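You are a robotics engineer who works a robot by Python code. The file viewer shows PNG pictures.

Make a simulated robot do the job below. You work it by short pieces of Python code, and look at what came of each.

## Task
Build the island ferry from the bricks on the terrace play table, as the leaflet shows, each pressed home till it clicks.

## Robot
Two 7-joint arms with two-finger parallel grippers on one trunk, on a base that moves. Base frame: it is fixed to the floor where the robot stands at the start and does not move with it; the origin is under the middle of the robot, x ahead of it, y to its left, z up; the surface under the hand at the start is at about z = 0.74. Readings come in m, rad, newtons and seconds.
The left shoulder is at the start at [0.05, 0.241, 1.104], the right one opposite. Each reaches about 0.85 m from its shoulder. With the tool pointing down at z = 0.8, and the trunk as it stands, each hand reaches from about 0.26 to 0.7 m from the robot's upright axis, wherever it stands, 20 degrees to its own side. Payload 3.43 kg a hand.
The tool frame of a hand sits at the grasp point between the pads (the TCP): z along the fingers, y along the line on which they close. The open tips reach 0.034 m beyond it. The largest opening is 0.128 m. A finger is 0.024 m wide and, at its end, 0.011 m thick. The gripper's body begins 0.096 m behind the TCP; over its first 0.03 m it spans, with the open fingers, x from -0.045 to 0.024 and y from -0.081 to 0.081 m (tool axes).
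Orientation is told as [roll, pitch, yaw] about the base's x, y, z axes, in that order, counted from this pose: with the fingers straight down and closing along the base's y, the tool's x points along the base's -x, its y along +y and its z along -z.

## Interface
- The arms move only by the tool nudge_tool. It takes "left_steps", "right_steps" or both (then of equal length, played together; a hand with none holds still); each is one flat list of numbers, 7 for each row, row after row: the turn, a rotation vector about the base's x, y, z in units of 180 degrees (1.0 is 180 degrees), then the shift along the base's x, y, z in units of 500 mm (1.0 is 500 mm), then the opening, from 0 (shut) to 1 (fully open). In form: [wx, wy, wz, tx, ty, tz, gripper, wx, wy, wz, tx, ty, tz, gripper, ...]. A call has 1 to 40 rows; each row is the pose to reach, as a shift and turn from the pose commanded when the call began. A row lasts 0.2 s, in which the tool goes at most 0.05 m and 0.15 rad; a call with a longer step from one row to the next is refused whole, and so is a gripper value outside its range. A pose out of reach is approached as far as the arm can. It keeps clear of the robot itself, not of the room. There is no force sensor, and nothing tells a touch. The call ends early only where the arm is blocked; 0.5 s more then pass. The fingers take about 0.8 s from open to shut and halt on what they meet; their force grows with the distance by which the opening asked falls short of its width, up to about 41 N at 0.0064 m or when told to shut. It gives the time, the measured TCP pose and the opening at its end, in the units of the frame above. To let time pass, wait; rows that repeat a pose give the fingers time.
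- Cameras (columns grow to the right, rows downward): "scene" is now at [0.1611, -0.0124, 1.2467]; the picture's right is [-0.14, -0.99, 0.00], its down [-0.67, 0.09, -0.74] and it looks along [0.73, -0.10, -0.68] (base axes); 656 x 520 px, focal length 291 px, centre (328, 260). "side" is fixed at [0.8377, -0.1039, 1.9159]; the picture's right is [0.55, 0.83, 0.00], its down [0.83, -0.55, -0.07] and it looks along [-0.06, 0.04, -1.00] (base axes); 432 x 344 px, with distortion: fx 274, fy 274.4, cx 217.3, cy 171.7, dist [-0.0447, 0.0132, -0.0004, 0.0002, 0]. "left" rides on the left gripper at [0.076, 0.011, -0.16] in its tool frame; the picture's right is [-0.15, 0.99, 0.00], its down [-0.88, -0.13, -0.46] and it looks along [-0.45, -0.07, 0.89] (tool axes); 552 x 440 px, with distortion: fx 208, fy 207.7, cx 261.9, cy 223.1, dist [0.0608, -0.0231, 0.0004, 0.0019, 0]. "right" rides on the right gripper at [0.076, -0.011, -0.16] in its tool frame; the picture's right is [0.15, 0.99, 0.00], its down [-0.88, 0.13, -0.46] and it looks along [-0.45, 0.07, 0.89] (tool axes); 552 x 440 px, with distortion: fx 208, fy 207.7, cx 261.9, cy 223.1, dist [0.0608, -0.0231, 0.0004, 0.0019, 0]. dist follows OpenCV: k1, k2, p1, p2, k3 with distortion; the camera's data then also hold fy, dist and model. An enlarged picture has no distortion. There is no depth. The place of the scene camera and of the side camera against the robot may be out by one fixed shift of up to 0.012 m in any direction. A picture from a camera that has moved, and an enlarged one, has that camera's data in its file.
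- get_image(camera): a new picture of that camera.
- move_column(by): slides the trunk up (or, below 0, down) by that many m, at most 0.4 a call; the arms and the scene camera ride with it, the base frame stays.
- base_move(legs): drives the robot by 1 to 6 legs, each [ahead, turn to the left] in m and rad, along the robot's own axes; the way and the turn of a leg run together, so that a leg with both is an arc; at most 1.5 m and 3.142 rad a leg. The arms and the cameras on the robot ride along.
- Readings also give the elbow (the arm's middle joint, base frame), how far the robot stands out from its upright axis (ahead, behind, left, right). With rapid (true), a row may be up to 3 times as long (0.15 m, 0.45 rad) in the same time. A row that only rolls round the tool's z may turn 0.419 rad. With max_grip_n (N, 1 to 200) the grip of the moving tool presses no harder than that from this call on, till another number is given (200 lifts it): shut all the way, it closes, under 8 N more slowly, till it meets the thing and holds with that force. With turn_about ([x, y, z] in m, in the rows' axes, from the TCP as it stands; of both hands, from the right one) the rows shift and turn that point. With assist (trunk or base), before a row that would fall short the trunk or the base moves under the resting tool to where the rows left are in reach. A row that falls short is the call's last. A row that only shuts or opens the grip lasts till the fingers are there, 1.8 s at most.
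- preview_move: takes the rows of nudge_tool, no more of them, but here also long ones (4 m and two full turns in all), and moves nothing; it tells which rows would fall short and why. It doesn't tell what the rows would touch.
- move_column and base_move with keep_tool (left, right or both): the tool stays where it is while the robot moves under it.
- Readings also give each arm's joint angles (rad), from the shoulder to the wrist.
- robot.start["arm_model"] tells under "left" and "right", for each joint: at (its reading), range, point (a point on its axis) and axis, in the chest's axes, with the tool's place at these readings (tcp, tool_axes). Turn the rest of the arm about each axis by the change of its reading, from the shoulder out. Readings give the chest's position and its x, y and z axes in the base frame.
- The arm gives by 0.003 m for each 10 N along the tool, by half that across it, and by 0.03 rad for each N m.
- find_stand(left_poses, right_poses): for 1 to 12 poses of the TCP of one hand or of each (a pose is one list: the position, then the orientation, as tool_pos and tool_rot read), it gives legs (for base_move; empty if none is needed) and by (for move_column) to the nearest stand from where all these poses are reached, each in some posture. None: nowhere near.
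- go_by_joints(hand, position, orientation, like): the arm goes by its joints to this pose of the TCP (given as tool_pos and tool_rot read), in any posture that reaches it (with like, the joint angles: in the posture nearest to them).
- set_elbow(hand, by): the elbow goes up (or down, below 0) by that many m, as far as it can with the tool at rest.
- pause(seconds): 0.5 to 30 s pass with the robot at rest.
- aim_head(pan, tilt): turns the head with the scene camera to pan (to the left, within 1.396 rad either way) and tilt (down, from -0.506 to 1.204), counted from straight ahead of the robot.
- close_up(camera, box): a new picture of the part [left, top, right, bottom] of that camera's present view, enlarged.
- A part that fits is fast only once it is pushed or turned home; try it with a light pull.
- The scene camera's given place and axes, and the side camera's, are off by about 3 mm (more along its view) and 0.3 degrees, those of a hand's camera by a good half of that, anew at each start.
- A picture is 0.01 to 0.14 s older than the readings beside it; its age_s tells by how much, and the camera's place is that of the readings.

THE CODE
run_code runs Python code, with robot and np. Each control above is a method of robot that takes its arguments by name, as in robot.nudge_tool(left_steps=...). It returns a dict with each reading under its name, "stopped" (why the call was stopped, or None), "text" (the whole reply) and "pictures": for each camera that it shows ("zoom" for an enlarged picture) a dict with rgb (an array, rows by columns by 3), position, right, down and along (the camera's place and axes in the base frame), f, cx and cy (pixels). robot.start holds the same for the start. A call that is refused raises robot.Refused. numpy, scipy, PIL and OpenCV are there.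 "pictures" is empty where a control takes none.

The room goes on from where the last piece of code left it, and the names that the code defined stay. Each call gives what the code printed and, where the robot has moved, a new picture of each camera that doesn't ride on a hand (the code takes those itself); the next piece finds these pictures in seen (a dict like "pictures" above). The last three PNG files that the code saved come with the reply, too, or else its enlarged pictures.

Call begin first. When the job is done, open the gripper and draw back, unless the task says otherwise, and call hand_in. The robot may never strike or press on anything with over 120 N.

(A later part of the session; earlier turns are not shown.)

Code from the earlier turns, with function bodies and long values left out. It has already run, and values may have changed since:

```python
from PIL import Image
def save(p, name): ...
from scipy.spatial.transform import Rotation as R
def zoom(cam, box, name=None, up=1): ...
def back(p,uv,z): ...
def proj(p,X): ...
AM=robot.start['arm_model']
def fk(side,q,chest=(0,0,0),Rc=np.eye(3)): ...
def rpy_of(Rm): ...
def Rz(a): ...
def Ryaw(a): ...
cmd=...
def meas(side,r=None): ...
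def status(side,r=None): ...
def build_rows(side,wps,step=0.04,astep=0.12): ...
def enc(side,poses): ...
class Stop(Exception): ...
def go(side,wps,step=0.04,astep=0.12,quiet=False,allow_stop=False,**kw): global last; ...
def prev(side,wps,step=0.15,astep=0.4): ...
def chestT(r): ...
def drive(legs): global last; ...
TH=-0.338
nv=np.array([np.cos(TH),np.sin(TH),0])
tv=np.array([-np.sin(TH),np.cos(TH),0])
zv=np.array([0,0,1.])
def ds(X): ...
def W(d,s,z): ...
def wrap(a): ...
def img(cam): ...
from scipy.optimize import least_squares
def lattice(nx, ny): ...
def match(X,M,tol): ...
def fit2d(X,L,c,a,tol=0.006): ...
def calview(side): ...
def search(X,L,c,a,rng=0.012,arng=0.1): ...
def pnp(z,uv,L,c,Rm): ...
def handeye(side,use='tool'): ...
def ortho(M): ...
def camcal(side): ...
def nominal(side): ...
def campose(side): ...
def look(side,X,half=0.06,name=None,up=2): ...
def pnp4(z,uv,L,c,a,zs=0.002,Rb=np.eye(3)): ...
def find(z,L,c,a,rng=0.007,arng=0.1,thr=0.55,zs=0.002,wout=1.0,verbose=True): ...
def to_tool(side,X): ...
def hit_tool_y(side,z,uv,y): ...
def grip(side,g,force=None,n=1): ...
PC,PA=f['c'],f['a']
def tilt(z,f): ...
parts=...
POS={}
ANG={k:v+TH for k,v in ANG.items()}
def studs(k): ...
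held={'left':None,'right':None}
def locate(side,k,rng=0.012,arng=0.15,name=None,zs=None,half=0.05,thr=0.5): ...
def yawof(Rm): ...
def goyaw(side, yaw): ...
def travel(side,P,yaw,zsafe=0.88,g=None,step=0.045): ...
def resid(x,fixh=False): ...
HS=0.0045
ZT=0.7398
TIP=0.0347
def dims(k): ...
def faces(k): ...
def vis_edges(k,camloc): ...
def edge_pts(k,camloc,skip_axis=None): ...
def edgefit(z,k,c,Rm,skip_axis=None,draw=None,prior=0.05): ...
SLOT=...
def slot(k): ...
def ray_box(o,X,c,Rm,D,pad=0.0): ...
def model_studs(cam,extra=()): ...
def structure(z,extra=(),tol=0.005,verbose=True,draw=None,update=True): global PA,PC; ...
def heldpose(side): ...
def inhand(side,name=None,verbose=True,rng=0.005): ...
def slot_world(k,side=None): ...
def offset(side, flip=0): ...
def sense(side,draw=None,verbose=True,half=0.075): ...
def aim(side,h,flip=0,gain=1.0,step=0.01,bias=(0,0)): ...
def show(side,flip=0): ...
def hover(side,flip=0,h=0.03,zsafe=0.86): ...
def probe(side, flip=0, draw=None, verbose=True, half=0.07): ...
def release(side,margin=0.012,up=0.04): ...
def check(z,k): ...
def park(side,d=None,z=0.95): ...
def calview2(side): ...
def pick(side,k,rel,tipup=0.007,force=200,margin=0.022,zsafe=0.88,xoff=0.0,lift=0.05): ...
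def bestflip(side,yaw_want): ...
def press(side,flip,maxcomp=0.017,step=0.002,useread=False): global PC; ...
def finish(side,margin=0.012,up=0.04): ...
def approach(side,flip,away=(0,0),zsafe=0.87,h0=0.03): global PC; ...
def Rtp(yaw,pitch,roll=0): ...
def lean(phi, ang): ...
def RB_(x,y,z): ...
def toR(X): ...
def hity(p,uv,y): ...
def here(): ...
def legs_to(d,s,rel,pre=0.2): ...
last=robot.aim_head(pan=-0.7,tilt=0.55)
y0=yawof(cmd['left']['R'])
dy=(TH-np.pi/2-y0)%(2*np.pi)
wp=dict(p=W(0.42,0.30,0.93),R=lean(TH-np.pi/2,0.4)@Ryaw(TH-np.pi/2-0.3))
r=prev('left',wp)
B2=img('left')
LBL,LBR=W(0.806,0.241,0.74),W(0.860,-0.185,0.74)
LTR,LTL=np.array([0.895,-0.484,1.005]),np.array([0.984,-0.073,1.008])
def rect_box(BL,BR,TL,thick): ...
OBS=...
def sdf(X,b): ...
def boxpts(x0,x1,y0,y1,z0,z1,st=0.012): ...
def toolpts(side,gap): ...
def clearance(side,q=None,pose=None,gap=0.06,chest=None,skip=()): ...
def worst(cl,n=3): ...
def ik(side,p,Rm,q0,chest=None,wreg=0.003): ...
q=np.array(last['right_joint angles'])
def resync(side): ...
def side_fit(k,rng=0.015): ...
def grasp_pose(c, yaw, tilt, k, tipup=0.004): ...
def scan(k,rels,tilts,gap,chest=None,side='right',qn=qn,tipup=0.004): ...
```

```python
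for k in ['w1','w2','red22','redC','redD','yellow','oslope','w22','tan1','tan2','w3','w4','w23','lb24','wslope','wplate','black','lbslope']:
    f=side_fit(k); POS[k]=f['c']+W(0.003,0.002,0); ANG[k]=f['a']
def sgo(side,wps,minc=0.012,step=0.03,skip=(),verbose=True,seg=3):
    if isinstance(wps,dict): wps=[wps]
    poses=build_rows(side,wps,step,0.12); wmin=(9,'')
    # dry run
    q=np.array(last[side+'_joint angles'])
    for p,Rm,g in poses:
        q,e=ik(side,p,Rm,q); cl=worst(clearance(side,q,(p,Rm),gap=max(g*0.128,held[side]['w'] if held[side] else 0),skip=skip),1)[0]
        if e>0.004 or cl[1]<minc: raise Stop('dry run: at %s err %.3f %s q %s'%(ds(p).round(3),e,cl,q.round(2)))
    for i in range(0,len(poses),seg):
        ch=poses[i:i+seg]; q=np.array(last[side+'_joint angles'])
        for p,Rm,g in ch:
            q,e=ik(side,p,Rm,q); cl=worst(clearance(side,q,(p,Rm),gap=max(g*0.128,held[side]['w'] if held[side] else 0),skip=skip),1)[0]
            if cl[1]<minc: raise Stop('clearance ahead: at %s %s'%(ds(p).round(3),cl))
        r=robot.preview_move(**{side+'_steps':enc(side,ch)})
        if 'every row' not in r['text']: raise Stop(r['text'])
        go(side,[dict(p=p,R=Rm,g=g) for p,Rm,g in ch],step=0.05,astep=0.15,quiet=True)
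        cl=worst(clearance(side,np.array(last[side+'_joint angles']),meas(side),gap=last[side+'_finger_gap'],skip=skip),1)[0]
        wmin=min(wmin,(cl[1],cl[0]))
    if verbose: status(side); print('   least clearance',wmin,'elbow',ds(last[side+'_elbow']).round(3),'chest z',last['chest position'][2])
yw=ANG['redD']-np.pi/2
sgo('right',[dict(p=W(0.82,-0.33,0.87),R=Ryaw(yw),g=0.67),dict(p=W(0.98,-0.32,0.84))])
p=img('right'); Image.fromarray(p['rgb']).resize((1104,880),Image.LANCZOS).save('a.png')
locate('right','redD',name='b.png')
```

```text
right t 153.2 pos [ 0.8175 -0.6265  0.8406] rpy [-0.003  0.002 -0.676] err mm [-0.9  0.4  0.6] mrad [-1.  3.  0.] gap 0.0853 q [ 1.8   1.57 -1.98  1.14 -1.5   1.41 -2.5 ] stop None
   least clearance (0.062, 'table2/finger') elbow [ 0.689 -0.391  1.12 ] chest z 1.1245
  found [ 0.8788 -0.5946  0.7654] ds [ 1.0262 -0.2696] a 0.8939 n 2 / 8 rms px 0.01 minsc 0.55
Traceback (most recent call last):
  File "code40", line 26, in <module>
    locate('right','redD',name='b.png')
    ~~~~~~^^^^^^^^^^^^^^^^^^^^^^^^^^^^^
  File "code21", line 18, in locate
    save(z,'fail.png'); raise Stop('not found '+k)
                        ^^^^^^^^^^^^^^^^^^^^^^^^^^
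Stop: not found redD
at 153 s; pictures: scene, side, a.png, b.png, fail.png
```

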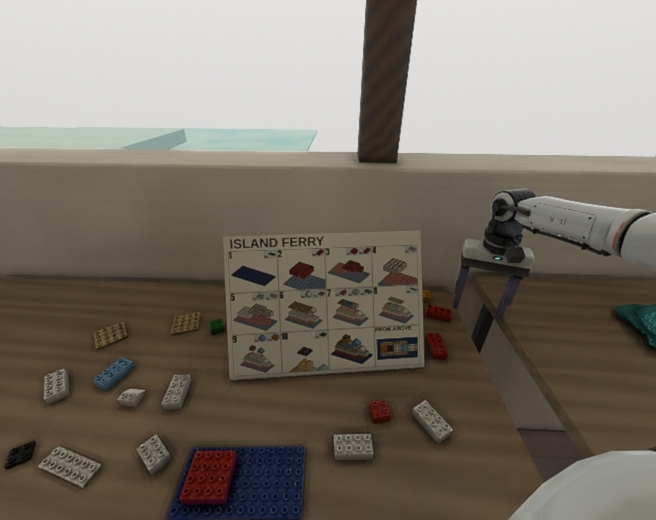

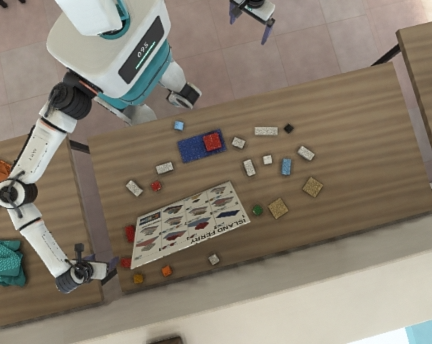

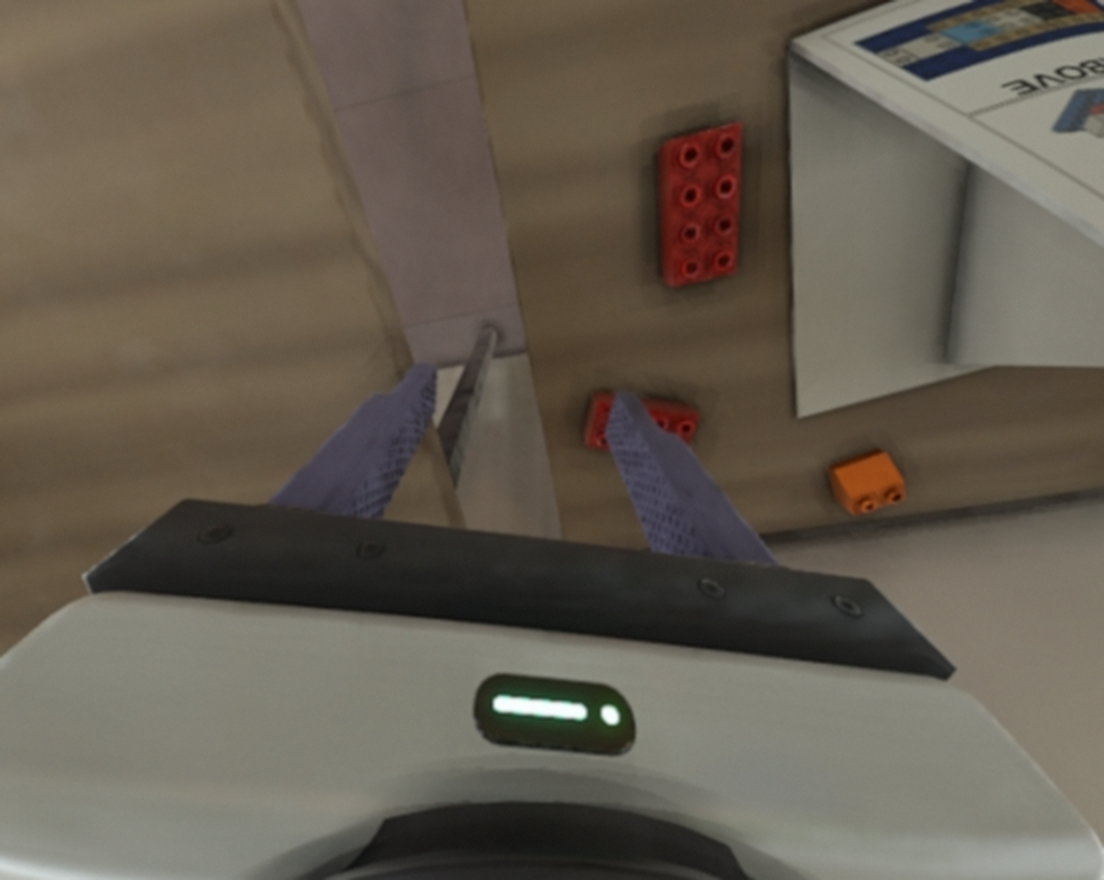

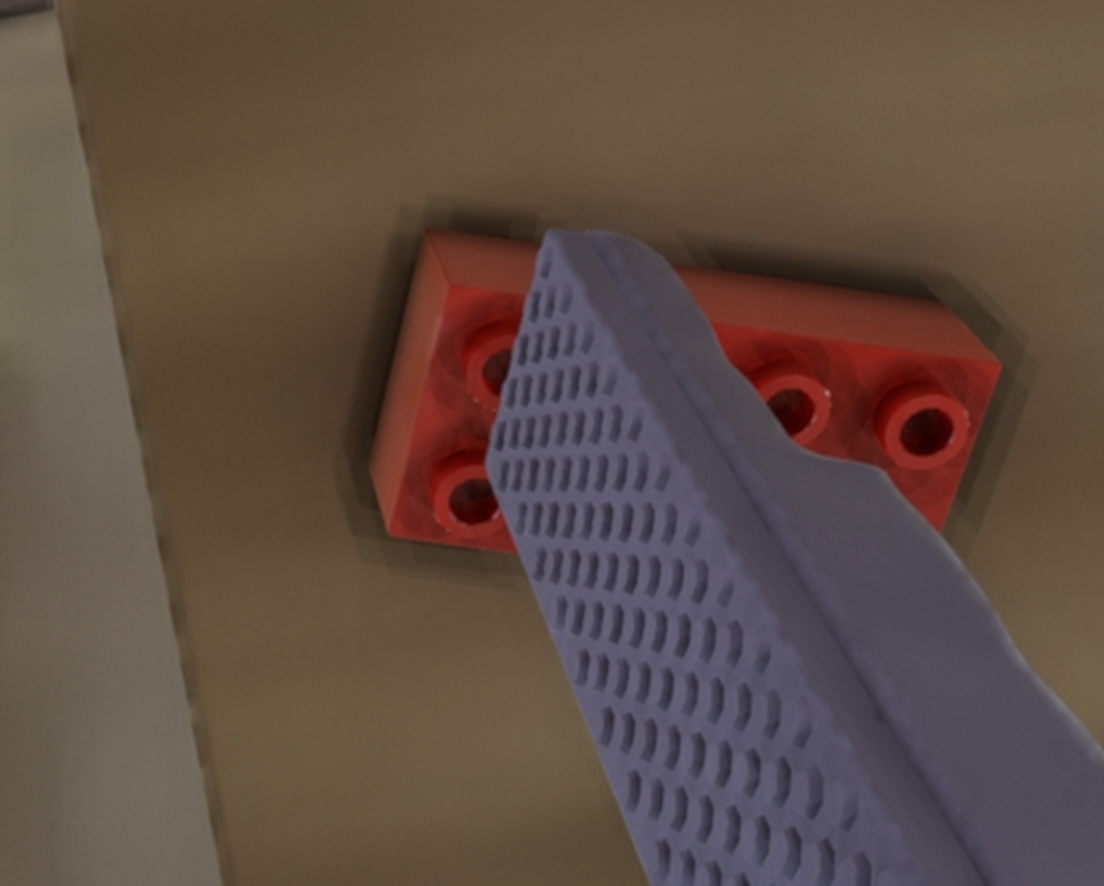

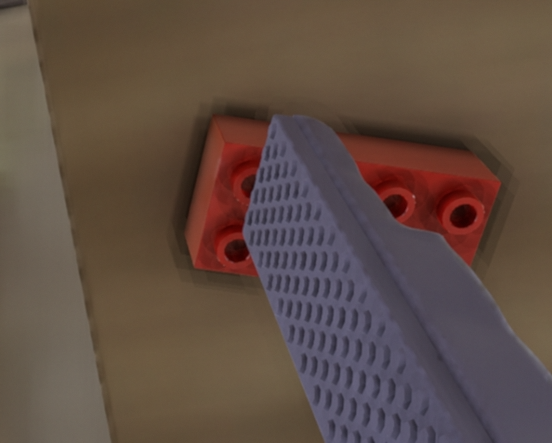

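```python
G=back(p,np.array([(797,417),(790,52),(970,163),(948,362),(990,368)])/2,0.742); print(ds(G))
print('wall foot',ds(back(p,np.array([(780,540),(1100,495)])/2,0.74)), 'table side',ds(back(p,np.array([(465,0),(560,535)])/2,0.74)))
exl=(LBL-LBR)/np.linalg.norm(LBL-LBR); eyl=np.cross(exl,zv); depth=(G[0]-G[1])@eyl; ribo=(G[3]-G[0])@exl; print('depth',depth,'rib',ribo,(G[3]-G[1])@eyl,'BR off',(G[1]-LBR)@exl,(G[1]-LBR)@eyl)
Lw=np.linalg.norm(LBL-LBR); mid=(LBL+LBR)/2
OBS['foot']=(mid+eyl*depth/2+[0,0,0.002],np.c_[exl,eyl,-zv],np.array([Lw/2,depth/2,0.003]))
OBS['ribs']=(mid+eyl*(depth-0.02)+[0,0,0.13],np.c_[exl,eyl,-zv],np.array([Lw/2-ribo+0.003,0.02,0.13]))
def pick_far(side,k,rel,tilt=0.0,tipup=0.007,margin=0.02,force=200,h0=0.045,minc=0.012,yawoff=0.0,lift=0.035):
    D=dims(k); w=D[1] if abs(np.cos(rel))>0.5 else D[0]; g=(w+margin)/0.128
    def gp(h):
        if tilt==0: p=POS[k]+[0,0,TIP+tipup-D[2]-HS]; Rm=Ryaw(ANG[k]+rel+yawoff)
        else:
            p,Rm=grasp_pose(POS[k],ANG[k]+rel+yawoff,tilt,k,tipup); p[2]+=POS[k][2]-(ZT+D[2]+HS)
        return dict(p=p+[0,0,h],R=Rm,g=g)
    sgo(side,gp(h0),minc); locate(side,k)
    sgo(side,gp(0.024),minc,step=0.02,verbose=False); locate(side,k,0.005,0.06)
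    sgo(side,gp(0.001),minc,step=0.01,verbose=False); locate(side,k,0.005,0.06)
    sgo(side,gp(0.0),minc,verbose=False); locate(side,k,0.005,0.06)
    held[side]=dict(k=k,c=to_tool(side,POS[k])[0],a=wrap(ANG[k]-yawof(cmd[side]['R'])),w=w,Rt=cmd[side]['R'].T@Rz(ANG[k]))
    grip(side,0.0,force); print('gap',last[side+'_finger_gap'])
    sgo(side,[dict(p=cmd[side]['p']+[0,0,0.008],step=0.008),dict(p=cmd[side]['p']+[0,0,lift],step=0.02)],minc)
    inhand(side,'c.png')
pick_far('right','redD',-np.pi/2)
```

```text
[[ 1.046  -0.1521  0.742 ]
 [ 0.8581 -0.175   0.742 ]
 [ 0.9192 -0.0836  0.742 ]
 [ 1.0254 -0.0688  0.742 ]
 [ 1.0341 -0.0435  0.742 ]]
wall foot [[ 1.1513 -0.1537  0.74  ]
 [ 1.1497  0.0628  0.74  ]] table side [[ 0.8119 -0.3159  0.74  ]
 [ 1.1166 -0.3189  0.74  ]]
depth 0.18930930704615845 rib 0.08517969746783066 0.17930635387119323 BR off 0.01013525876834742 -0.0006439571562606197
right t 154.5 pos [ 0.8785 -0.5911  0.8261] rpy [ 0.    -0.002 -0.675] err mm [-0.9  3.3 -0.4] mrad [-1. -2.  1.] gap 0.0833 q [ 1.67  1.31 -1.99  0.88 -1.34  1.34 -2.53] stop None
   least clearance (0.025, 'leaflet/body') elbow [ 0.735 -0.327  1.125] chest z 1.1245
  found [ 0.8787 -0.5966  0.7638] ds [ 1.0268 -0.2714] a 0.8919 n 6 / 8 rms px 0.07 minsc 0.79
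  found [ 0.8783 -0.5953  0.7632] ds [ 1.026  -0.2703] a 0.897 n 6 / 8 rms px 0.11 minsc 0.8
  found [ 0.8785 -0.595   0.7508] ds [ 1.0261 -0.27  ] a 0.9312 n 6 / 8 rms px 0.9 minsc 0.77
Traceback (most recent call last):
  File "code41", line 23, in <module>
    pick_far('right','redD',-np.pi/2)
    ~~~~~~~~^^^^^^^^^^^^^^^^^^^^^^^^^
  File "code41", line 17, in pick_far
    sgo(side,gp(0.001),minc,step=0.01,verbose=False); locate(side,k,0.005,0.06)
                                                      ~~~~~~^^^^^^^^^^^^^^^^^^^
  File "code21", line 18, in locate
    save(z,'fail.png'); raise Stop('not found '+k)
                        ^^^^^^^^^^^^^^^^^^^^^^^^^^
Stop: not found redD
at 156 s; pictures: scene, side, fail.png
```

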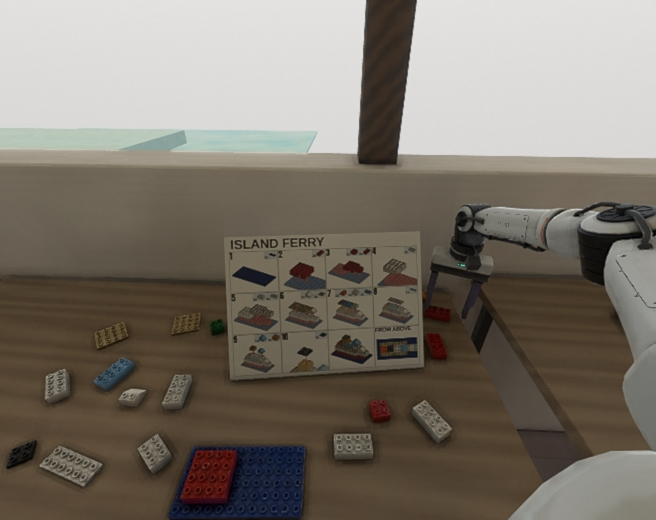

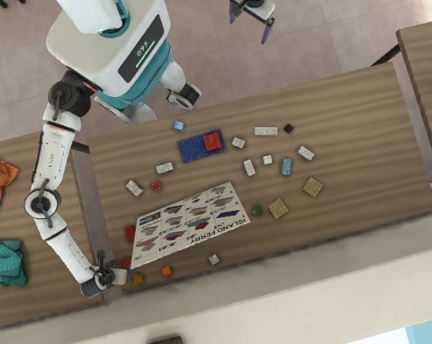

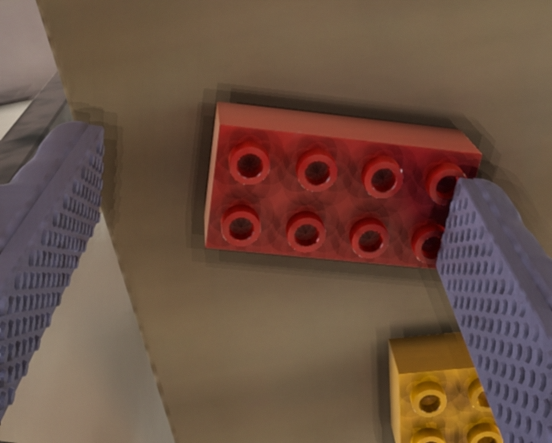

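```python
status('right')
go('right',dict(p=cmd['right']['p']+[0,0,0.04]),step=0.015)
POS['redD']=POS['redD']+Rz(ANG['redD'])@np.array([0.016,0,0]); print(ds(POS['redD']))
def locate(side,k,rng=0.012,arng=0.15,name=None,zs=None,half=0.05,thr=0.5,need=None):
    z=look(side,POS[k],half,name)
    n=len(studs(k)); zs=zs or (0.0007 if n<=2 else 0.002)
    f=find(z,studs(k),POS[k].copy(),ANG[k],rng,arng,zs=zs,thr=thr)
    bad=f is None or f['e']>0.5
    if not bad:  # the studs seen must span the part both ways, or the match could be a stud off
        bad=np.abs(np.ptp(f['L'],axis=0)-np.ptp(studs(k),axis=0)).max()>1e-4 and need is None
    if bad: save(z,'fail.png'); raise Stop('not found '+k)
    POS[k]=f['c'].copy(); ANG[k]=f['a']; return z,f
p,Rm=POS['redD']+[0,0,0.018],Ryaw(ANG['redD']-np.pi/2)
for h in (0,0.02,0.04):
    q,e=ik('right',p+[0,0,h],Rm,np.array(last['right_joint angles'])); print(worst(clearance('right',q,gap=0.08)))
Sx=img('side'); zoom('side',[100,215,190,287],'a.png',2)
```

```text
right t 156.4 pos [ 0.8786 -0.5943  0.7959] rpy [ 0.033 -0.008 -0.677] err mm [ 0.3  1.  13.7] mrad [ 21. -27.  -3.] gap 0.083 q [ 1.55  1.29 -1.98  0.82 -1.25  1.24 -2.58] stop None
right t 157.4 pos [ 0.8765 -0.5937  0.8219] rpy [ 0.001 -0.002 -0.676] err mm [-1.8  1.6 -0.3] mrad [-0. -2. -2.] gap 0.0832 q [ 1.64  1.32 -1.96  0.88 -1.35  1.33 -2.53] stop None
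[ 1.0313 -0.2552  0.7632]
[('leaflet/fore', 0.037), ('leaflet/cam', 0.039), ('foot/finger', 0.04)]
[('leaflet/body', 0.038), ('leaflet/fore', 0.042), ('leaflet/wrist', 0.043)]
[('leaflet/body', 0.029), ('leaflet/wrist', 0.044), ('leaflet/cam', 0.049)]
at 157 s; pictures: scene, side, a.png
```

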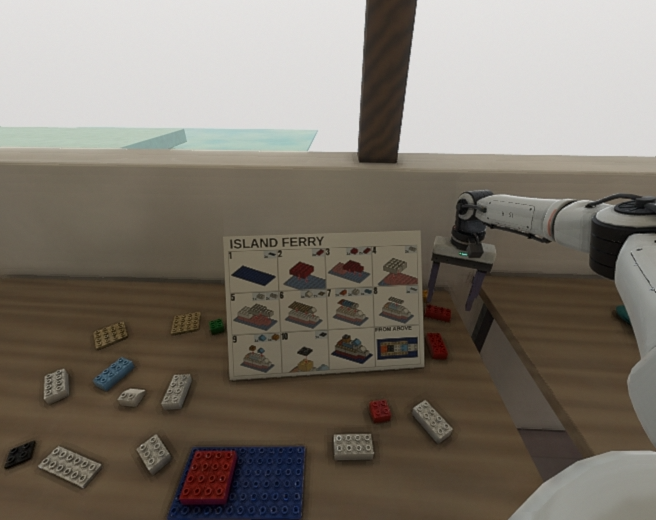

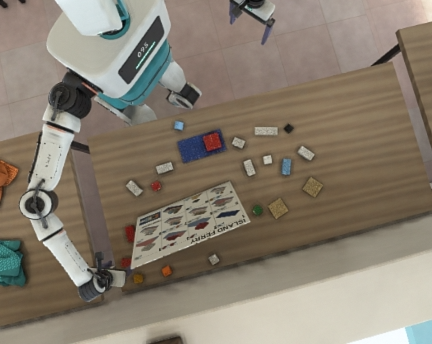

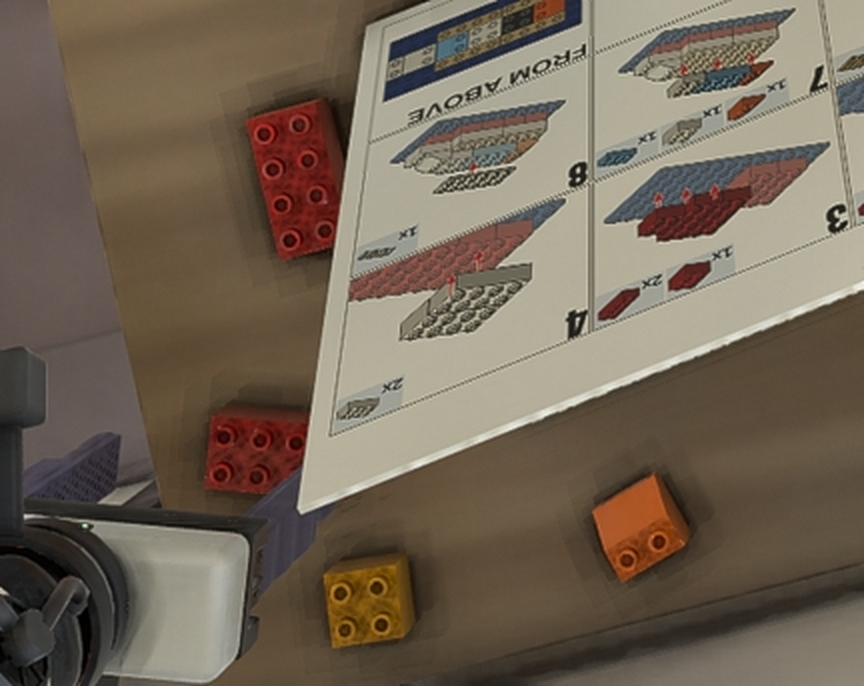

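```python
pick_far('right','redD',-np.pi/2,h0=0.036,lift=0.03)
```

```text
right t 158.1 pos [ 0.8852 -0.5821  0.8161] rpy [ 0.001 -0.003 -0.673] err mm [-3.1  0.7 -1.1] mrad [-1. -3.  1.] gap 0.0832 q [ 1.62  1.27 -1.96  0.85 -1.33  1.32 -2.52] stop None
   least clearance (0.028, 'leaflet/body') elbow [ 0.741 -0.318  1.123] chest z 1.1253
  found [ 0.8907 -0.5824  0.7636] ds [ 1.0334 -0.2541] a 0.906 n 8 / 8 rms px 0.11 minsc 0.78
  found [ 0.8904 -0.5821  0.7632] ds [ 1.033 -0.254] a 0.906 n 8 / 8 rms px 0.18 minsc 0.73
  found [ 0.8897 -0.5808  0.7639] ds [ 1.0319 -0.2529] a 0.9066 n 8 / 8 rms px 0.18 minsc 0.75
  found [ 0.8896 -0.5807  0.7637] ds [ 1.0319 -0.2529] a 0.9068 n 8 / 8 rms px 0.19 minsc 0.74
gap 0.0624
right t 162.5 pos [ 0.8889 -0.5799  0.811 ] rpy [-0.001 -0.001 -0.665] err mm [-0.8  0.9 -0.9] mrad [-1. -0. -1.] gap 0.0624 q [ 1.58  1.26 -1.94  0.83 -1.32  1.31 -2.54] stop None
   least clearance (0.031, 'leaflet/body') elbow [ 0.743 -0.312  1.119] chest z 1.1253
  in hand mm [ 0.04 -0.01 18.34] ring [-0.02 -0.01 18.6 ] a 1.5735 1.5704 n 8 tilt(tool x,y) [ 0.003 -0.008] fit 0.22 0.8
at 162 s; pictures: scene, side, c.png
```

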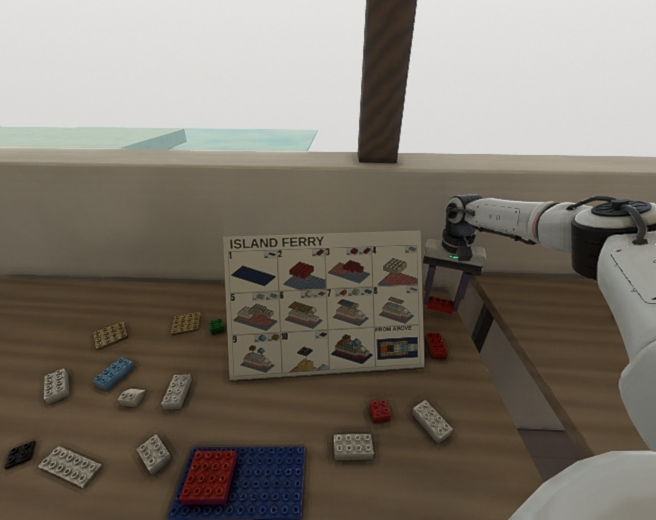

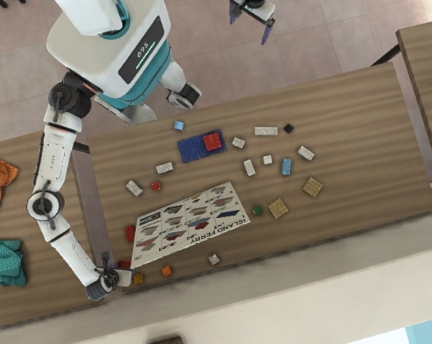

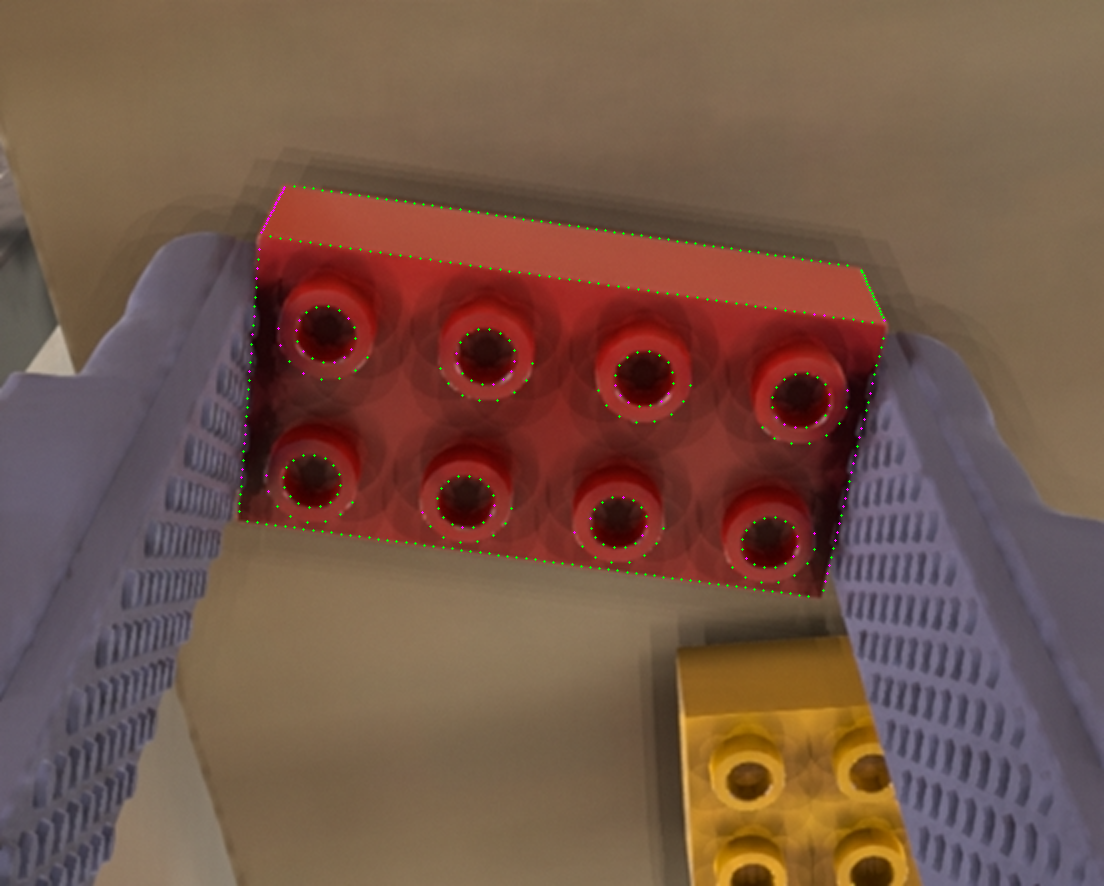

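```python
SLOT['redD'],SLOT['redC']=SLOT['redC'],SLOT['redD']
sgo('right',[dict(p=W(0.99,-0.32,0.84)),dict(p=W(0.80,-0.29,0.87)),dict(p=W(0.76,-0.10,0.87),R=Ryaw(TH-1.0)),dict(p=W(0.65,0.12,0.87),R=Ryaw(PA))],step=0.045,seg=6)
fl=bestflip('right',PA); approach('right',fl,away=(0.8,0))
```

```text
right t 168.1 pos [ 0.6522 -0.1013  0.8705] rpy [-0.001 -0.001 -1.856] err mm [-0.8  1.   0.5] mrad [-1.  1.  1.] gap 0.0624 q [ 1.7   0.71 -1.79  2.06 -1.54  1.41  0.45] stop None
   least clearance (0.086, 'leaflet/finger') elbow [ 0.774 -0.15   1.152] chest z 1.1264
right t 169.3 pos [ 0.646  -0.0574  0.818 ] rpy [-0.004 -0.002 -1.863] err mm [-0.4 -1.   0.2] mrad [-1.  4. -3.] gap 0.0624 q [ 1.6   0.54 -1.84  1.92 -1.63  1.32  0.52] stop None
  in hand mm [ 0.13  0.01 18.12] ring [ 0.07  0.04 18.58] a 1.5724 1.5714 n 8 tilt(tool x,y) [-0.005 -0.001] fit 0.51 0.53
  struct shift mm [ 0.2  -0.33 -0.24] da 0.0022 n 34 / 36 / 50 e 0.24
   offset mm [-0.47 -0.25 30.46] yaw -0.0033 t 169.3
cmd z 0.8144 read 0.8141 | off [ 0.16 -0.54 25.8 ] ring [ 0.23 -0.42 25.92] yaw -0.0043 | hand [ 0.   0.  18.3] tilt [0.012 0.006] | PCz 0.7511 n 33 e 0.27 fit 0.63
cmd z 0.7976 read 0.7968 | off [0.55 0.47 9.63] ring [0.74 0.43 9.54] yaw 0.0062 | hand [ 0.3 -0.  18.1] tilt [ 0.008 -0.002] | PCz 0.7507 n 35 e 0.28 fit 0.48
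cmd z 0.7947 read 0.7946 | off [0.64 0.56 6.89] ring [-0.02  0.39  6.74] yaw 0.0075 | hand [ 0.3 -0.  18.2] tilt [-0.032 -0.007] | PCz 0.7505 n 37 e 0.27 fit 0.54
cmd z 0.7941 read 0.7943 | off [ 0.5  -0.92  6.99] ring [-0.07 -0.59  6.65] yaw -0.0102 | hand [ 0.4 -0.  17.9] tilt [-0.03   0.014] | PCz 0.7500 n 37 e 0.27 fit 0.59
cmd z 0.7933 read 0.7923 | off [0.7  0.11 5.68] ring [-0.12  0.15  5.55] yaw -0.0058 | hand [ 0.2 -0.  18.3] tilt [-0.039  0.002] | PCz 0.7501 n 36 e 0.27 fit 0.61
cmd z 0.7938 read 0.7923 | off [0.72 0.37 5.61] ring [-0.09  0.29  5.56] yaw 0.0048 | hand [ 0.3 -0.  18.3] tilt [-0.037 -0.003] | PCz 0.7507 n 38 e 0.33 fit 0.62
at 173 s; pictures: scene, side, a.png
```

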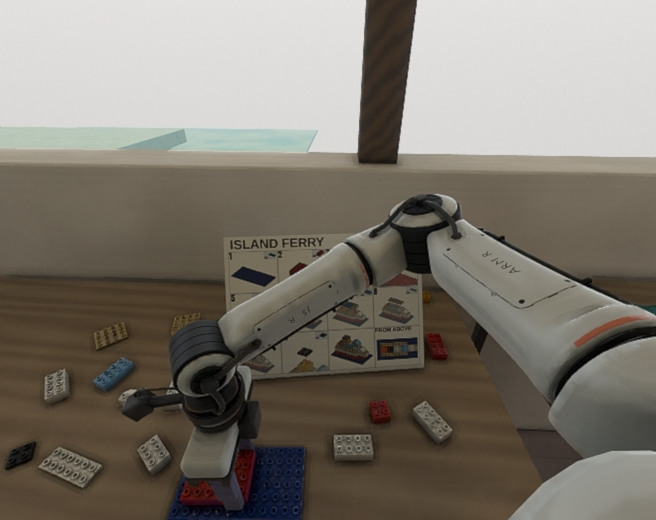

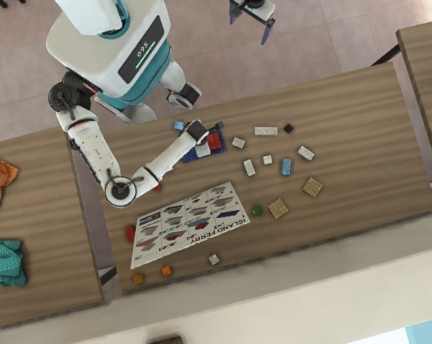

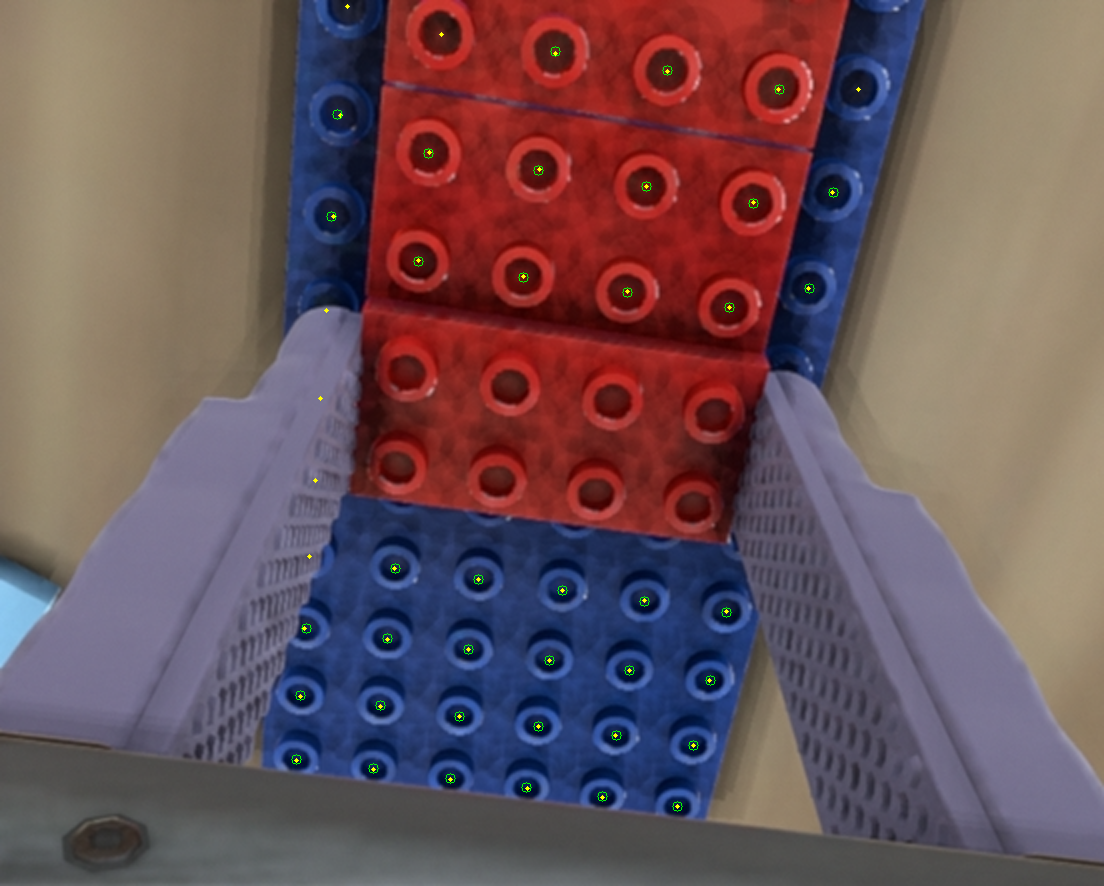

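```python
def probe(side,flip=0,draw=None,verbose=True,half=0.07):
    h=held[side]; k=h['k']; cw,Rw=heldpose(side); aw=np.arctan2(Rw[1,0],Rw[0,0]); n=len(studs(k))
    z=look(side,cw,half)
    f=find(z,studs(k),cw,aw,0.004,0.06,zs=(0.0001 if n<=2 else 0.0004 if n<=4 else 0.001),verbose=False,thr=0.45)
    if f is None: save(z,'fail.png'); raise Stop('held part not seen')
    da_=wrap(f['a']-aw)*(0.5 if n>4 else 0.15); Re=Rz(da_)@Rw; ce=f['c']
    c=cmd[side]; h['c']=to_tool(side,ce)[0]; h['Rt']=c['R'].T@Re; h['a']=wrap(np.arctan2(Re[1,0],Re[0,0])-yawof(c['R']))
    s=structure(z,[(ce,Re,dims(k))],draw=draw,verbose=False,tol=0.006); global TILT; TILT=tilt(z,s)[:2]
    d,da=offset(side,flip); ring=Rz(PA).T@(f['c']-slot_world(k)[0])
    if verbose: print('z %.4f rd %.4f'%(c['p'][2],last[side+'_tool_pos'][2]),'| off',(d*1000).round(2),'yaw %.4f'%da,'| hand',(h['c']*1000).round(1),'| PCz %.4f n %d e %.2f'%(PC[2],s['n'],s['e']),'tilt',(TILT*1000).round(0))
    return d,da,ring
def level_held(side):
    h=held[side]; h['Rt']=cmd[side]['R'].T@Rz(yawof(cmd[side]['R'])+h['a'])
def hover(side,flip=0,h=0.03,zsafe=0.86):
    k=held[side]['k']; ps,a=slot_world(k); yaw=a+flip-held[side]['a']
    P=ps+[0,0,h]-Ryaw(yaw)@held[side]['c']
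    travel(side,P,yaw,zsafe); probe(side,flip,'a.png')
level_held('right'); probe('right',fl); print(R.from_matrix(meas('right')[1]@cmd['right']['R'].T).as_rotvec(),rpy_of(cmd['right']['R']))
ok=press('right',fl)
if ok: finish('right')
```

```text
z 0.7938 rd 0.7923 | off [-0.14  0.29  5.63] yaw 0.0045 | hand [ 0.2 -0.  18.3] | PCz 0.7507 n 37 e 0.30 tilt [4. 7.]
[-0.0049  0.0046 -0.0014] [ 0.      0.     -1.8536]
z 0.7914 rd 0.7919 | off [-0.09 -0.24  3.85] yaw 0.0051 | hand [ 0.2 -0.  18.3] | PCz 0.7500 n 33 e 0.32 tilt [3. 6.]
z 0.7894 rd 0.7914 | off [ 0.06 -0.05  3.31] yaw -0.0000 | hand [ 0.2 -0.  18.3] | PCz 0.7486 n 31 e 0.27 tilt [3. 6.]
z 0.7874 rd 0.7901 | off [ 0.02 -0.05  3.1 ] yaw -0.0001 | hand [ 0.2 -0.  18.3] | PCz 0.7468 n 32 e 0.29 tilt [2. 6.]
z 0.7854 rd 0.7900 | off [ 0.   -0.06  3.1 ] yaw -0.0001 | hand [ 0.2 -0.  18.3] | PCz 0.7448 n 32 e 0.29 tilt [2. 7.]
z 0.7834 rd 0.7899 | off [-0.05 -0.09  3.07] yaw 0.0001 | hand [ 0.2 -0.  18.3] | PCz 0.7428 n 30 e 0.27 tilt [2. 7.]
z 0.7814 rd 0.7897 | off [-0.04 -0.09  2.84] yaw 0.0000 | hand [ 0.2 -0.  18.3] | PCz 0.7410 n 30 e 0.26 tilt [2. 6.]
z 0.7794 rd 0.7870 | off [ 0.17 -0.05 -0.52] yaw 0.0001 | hand [ 0.2 -0.  18.3] | PCz 0.7424 n 32 e 0.18 tilt [0. 2.]
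clicked True comp mm 8.3
z 0.7872 rd 0.7870 | off [ 0.17 -0.02 -0.52] yaw 0.0002 | hand [ 0.2 -0.  18.3] | PCz 0.7502 n 32 e 0.17 tilt [0. 2.]
  struct shift mm [ 0.98 -0.18  1.27] da 0.0002 n 48 / 48 / 60 e 0.17
check redD [ 0.01 -0.03 -0.24] yaw 0.001 n 8
at 179 s; pictures: scene, side, a.png
```

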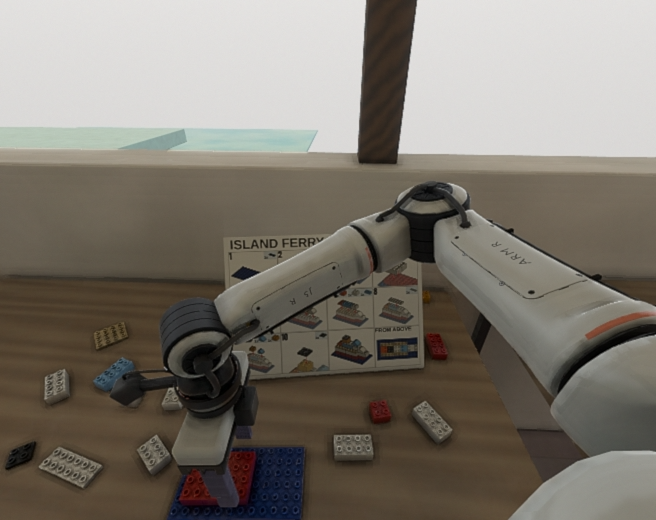

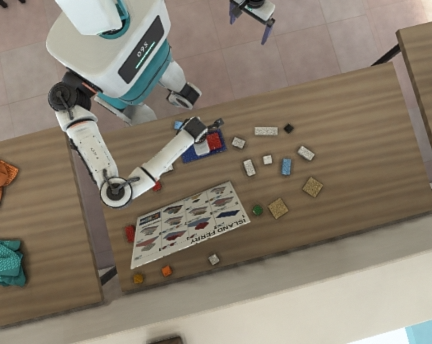

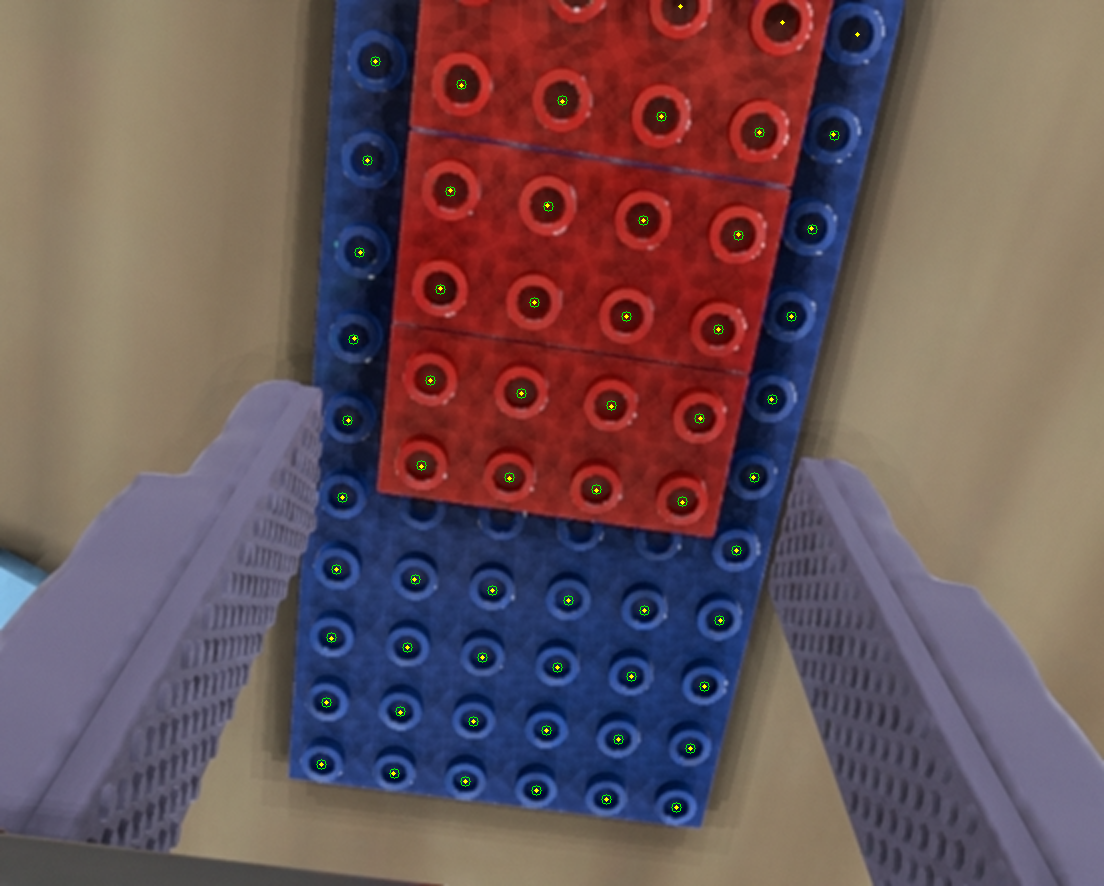

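```python
def put_down(side,xy,yaw=None,minc=0.012,margin=0.016,up=0.04):
    h=held[side]; k=h['k']; c=cmd[side]; cw,Rw=heldpose(side); aw=np.arctan2(Rw[1,0],Rw[0,0])
    Q=Rz(wrap(yaw-aw)) if yaw is not None else np.eye(3); R1=Q@c['R']
    low=min(((Q@Rw)@F.T)[2].min() for F in faces(k))
    cz=ZT-low; P=np.array([xy[0],xy[1],cz])-R1@h['c']
    zz=max(c['p'][2],P[2]+0.03)
    sgo(side,[dict(p=[P[0],P[1],zz],R=R1,step=0.045),dict(p=P+[0,0,0.008]),dict(p=P-[0,0,0.0012],step=0.004)],minc,seg=5)
    POS[k]=np.array([xy[0],xy[1],ZT+dims(k)[2]+HS]); ANG[k]=aw if yaw is None else yaw
    grip(side,min(1,(h['w']+margin)/0.128)); held[side]=None
    sgo(side,dict(p=cmd[side]['p']+[0,0,up]),minc,step=0.02,verbose=False); locate(side,k,0.007,0.1)
p,Rm=grasp_pose(POS['redC'],ANG['redC']-np.pi/2,-0.25,'redC',0.005)
sgo('right',[dict(p=W(0.65,0.12,0.87)),dict(p=W(0.76,-0.10,0.87)),dict(p=W(0.80,-0.28,0.86),R=Rm),dict(p=W(0.90,-0.28,0.84))],step=0.045,seg=6)
pick_far('right','redC',-np.pi/2,tilt=-0.25,tipup=0.005,h0=0.036,lift=0.035)
```

```text
right t 183.8 pos [ 0.7558 -0.5595  0.8368] rpy [-0.007  0.253 -1.897] err mm [-0.4  3.1 -3.2] mrad [5. 5. 0.] gap 0.0751 q [ 1.84  1.86 -1.93  1.53 -1.4   1.37 -1.19] stop None
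   least clearance (0.077, 'leaflet/finger') elbow [ 0.62  -0.443  1.099] chest z 1.1242
right t 184.8 pos [ 0.7888 -0.5143  0.8173] rpy [-0.007  0.252 -1.897] err mm [-0.9  2.1 -0.1] mrad [4. 6. 0.] gap 0.0833 q [ 1.79  1.71 -2.01  1.52 -1.36  1.23 -1.09] stop None
   least clearance (0.025, 'leaflet/finger') elbow [ 0.657 -0.419  1.11 ] chest z 1.1242
  found [ 0.7916 -0.5123  0.7645] ds [ 0.9167 -0.2208] a -0.327 n 8 / 8 rms px 0.12 minsc 0.85
  found [ 0.7924 -0.511   0.7639] ds [ 0.917  -0.2193] a -0.3298 n 8 / 8 rms px 0.12 minsc 0.83
  found [ 0.7925 -0.5107  0.7641] ds [ 0.917 -0.219] a -0.3317 n 8 / 8 rms px 0.12 minsc 0.85
  found [ 0.7926 -0.5102  0.7645] ds [ 0.9169 -0.2185] a -0.3239 n 8 / 8 rms px 0.1 minsc 0.84
gap 0.0624
right t 189.1 pos [ 0.787  -0.518   0.8172] rpy [-0.005  0.253 -1.908] err mm [-3.  -0.1  0.2] mrad [ 4.  4. -4.] gap 0.0624 q [ 1.78  1.72 -1.98  1.52 -1.36  1.25 -1.09] stop None
   least clearance (0.026, 'leaflet/finger') elbow [ 0.659 -0.422  1.108] chest z 1.1195
  in hand mm [ 3.32 -0.05 19.82] ring [ 3.6  -0.06 19.2 ] a 1.5781 1.5763 n 8 tilt(tool x,y) [ 0.241 -0.004] fit 0.19 0.79
at 189 s; pictures: scene, side, c.png
```

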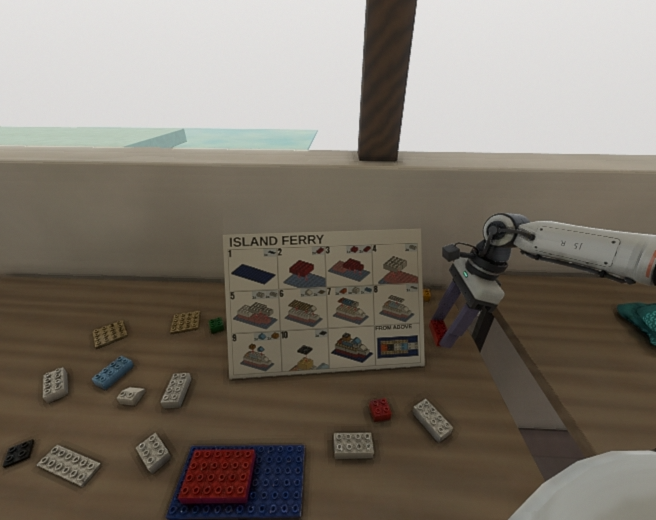

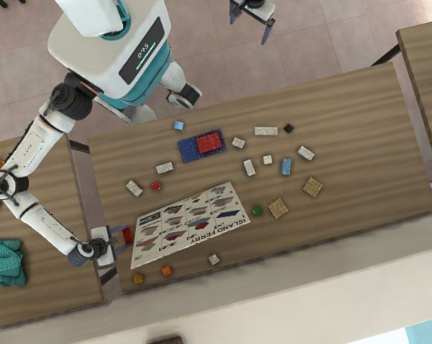

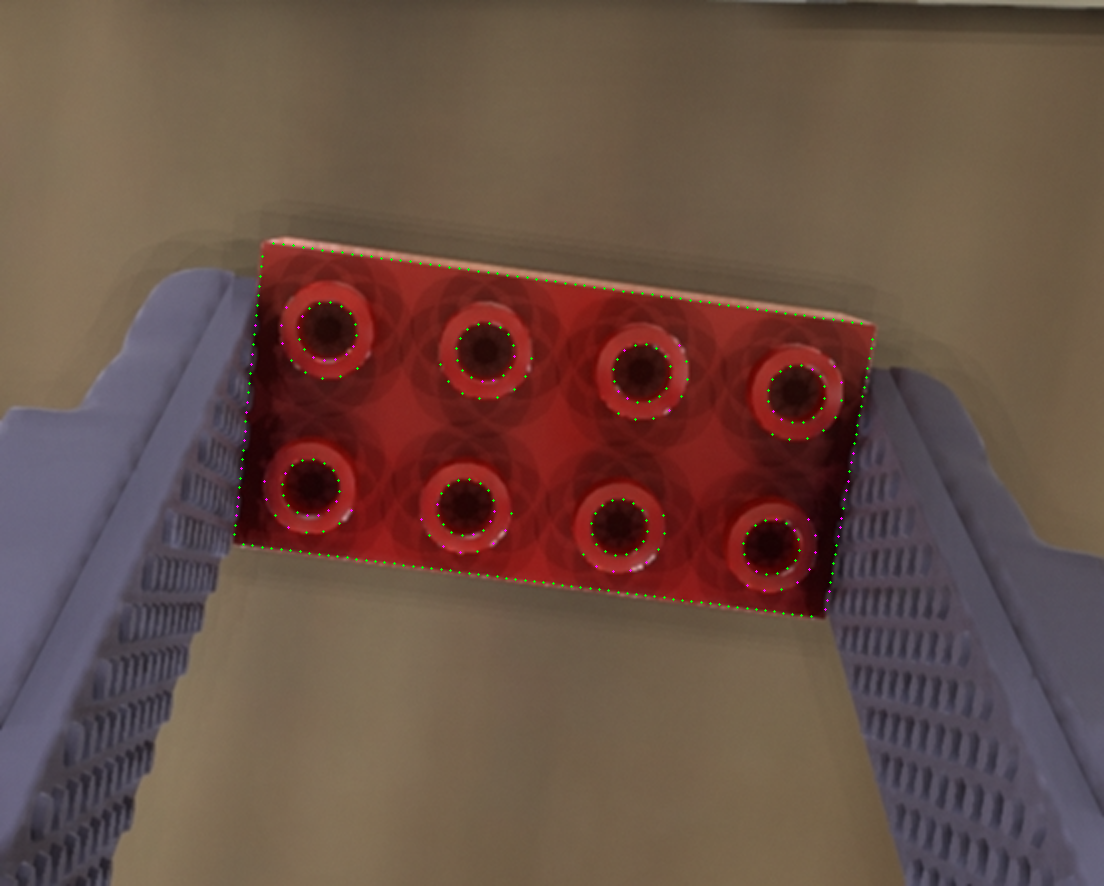

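```python
sgo('right',dict(p=cmd['right']['p']-0.035*tv),verbose=False)
put_down('right',W(0.82,-0.26,0)[:2])
pick_far('right','redC',-np.pi/2,h0=0.04)
sgo('right',[dict(p=W(0.80,-0.26,0.87)),dict(p=W(0.76,-0.10,0.87)),dict(p=W(0.65,0.10,0.87),R=Ryaw(PA))],step=0.045,seg=8)
fl=bestflip('right',PA); approach('right',fl,away=(0.8,0))
```

```text
right t 192.1 pos [ 0.6826 -0.5249  0.78  ] rpy [-0.005  0.247 -1.906] err mm [-2.2 -0.  -0.9] mrad [-1.  6. -2.] gap 0.0624 q [ 1.72  2.04 -2.01  1.85 -1.5   1.18 -1.07] stop None
   least clearance (0.064, 'foot/finger') elbow [ 0.567 -0.468  1.09 ] chest z 1.1194
  found [ 0.6909 -0.5178  0.7641] ds [ 0.8235 -0.2594] a -0.3207 n 8 / 8 rms px 0.14 minsc 0.84
right t 194.9 pos [ 0.6897 -0.5174  0.8215] rpy [-0.002 -0.001 -1.892] err mm [-1.2  0.4 -0.6] mrad [-0.  2. -1.] gap 0.0834 q [ 1.67  1.93 -1.85  1.97 -1.68  1.41 -0.8 ] stop None
   least clearance (0.065, 'leaflet/finger') elbow [ 0.599 -0.457  1.108] chest z 1.1215
  found [ 0.6898 -0.5186  0.7631] ds [ 0.8227 -0.2605] a -0.3232 n 8 / 8 rms px 0.13 minsc 0.83
  found [ 0.6896 -0.5179  0.7644] ds [ 0.8223 -0.2599] a -0.3256 n 8 / 8 rms px 0.1 minsc 0.83
  found [ 0.6897 -0.5183  0.7638] ds [ 0.8225 -0.2602] a -0.3195 n 8 / 8 rms px 0.14 minsc 0.84
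  found [ 0.6899 -0.5176  0.7645] ds [ 0.8225 -0.2595] a -0.3233 n 8 / 8 rms px 0.14 minsc 0.83
gap 0.0623
right t 199.3 pos [ 0.6892 -0.5177  0.8171] rpy [-0.003 -0.001 -1.891] err mm [-0.5  0.6  0.3] mrad [-0.  3. -1.] gap 0.0623 q [ 1.66  1.93 -1.86  1.96 -1.68  1.39 -0.8 ] stop None
   least clearance (0.067, 'leaflet/finger') elbow [ 0.603 -0.458  1.107] chest z 1.121
  in hand mm [ 0.11  0.02 18.09] ring [ 0.18  0.03 18.12] a 1.567 1.5672 n 8 tilt(tool x,y) [ 0.001 -0.   ] fit 0.23 0.78
right t 202.6 pos [ 0.6452 -0.119   0.8684] rpy [-0.001 -0.001 -1.858] err mm [-1.2  2.2 -1.6] mrad [-1.  1. -4.] gap 0.0623 q [ 1.64  0.78 -1.7   2.12 -1.57  1.47  0.46] stop None
   least clearance (0.112, 'leaflet/finger') elbow [ 0.776 -0.17   1.135] chest z 1.1222
right t 203.5 pos [ 0.6364 -0.085   0.8161] rpy [-0.003  0.002 -1.849] err mm [-2.2  2.8 -1.5] mrad [3. 2. 1.] gap 0.0623 q [ 1.56  0.65 -1.78  2.04 -1.68  1.38  0.52] stop None
z 0.8176 rd 0.8161 | off [-0.6   0.46 27.68] yaw 0.0018 | hand [ 0.3 -0.  17.9] | PCz 0.7528 n 22 e 0.26 tilt [3. 1.]
z 0.8169 rd 0.8152 | off [ 1.39  0.72 27.8 ] yaw 0.0012 | hand [ 0.3 -0.  17.9] | PCz 0.7521 n 21 e 0.24 tilt [ 2. -2.]
z 0.8151 rd 0.8154 | off [ 0.29 -0.23 26.73] yaw 0.0016 | hand [ 0.3 -0.  17.9] | PCz 0.7513 n 22 e 0.26 tilt [ 3. -1.]
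z 0.7974 rd 0.7975 | off [ 1.41 -0.43  9.11] yaw 0.0017 | hand [ 0.3 -0.  17.9] | PCz 0.7512 n 26 e 0.23 tilt [ 2. -2.]
z 0.7951 rd 0.7947 | off [ 0.4  -0.36  7.  ] yaw 0.0015 | hand [ 0.3 -0.  17.8] | PCz 0.7510 n 27 e 0.21 tilt [ 2. -0.]
at 206 s; pictures: scene, side, c.png, a.png
```

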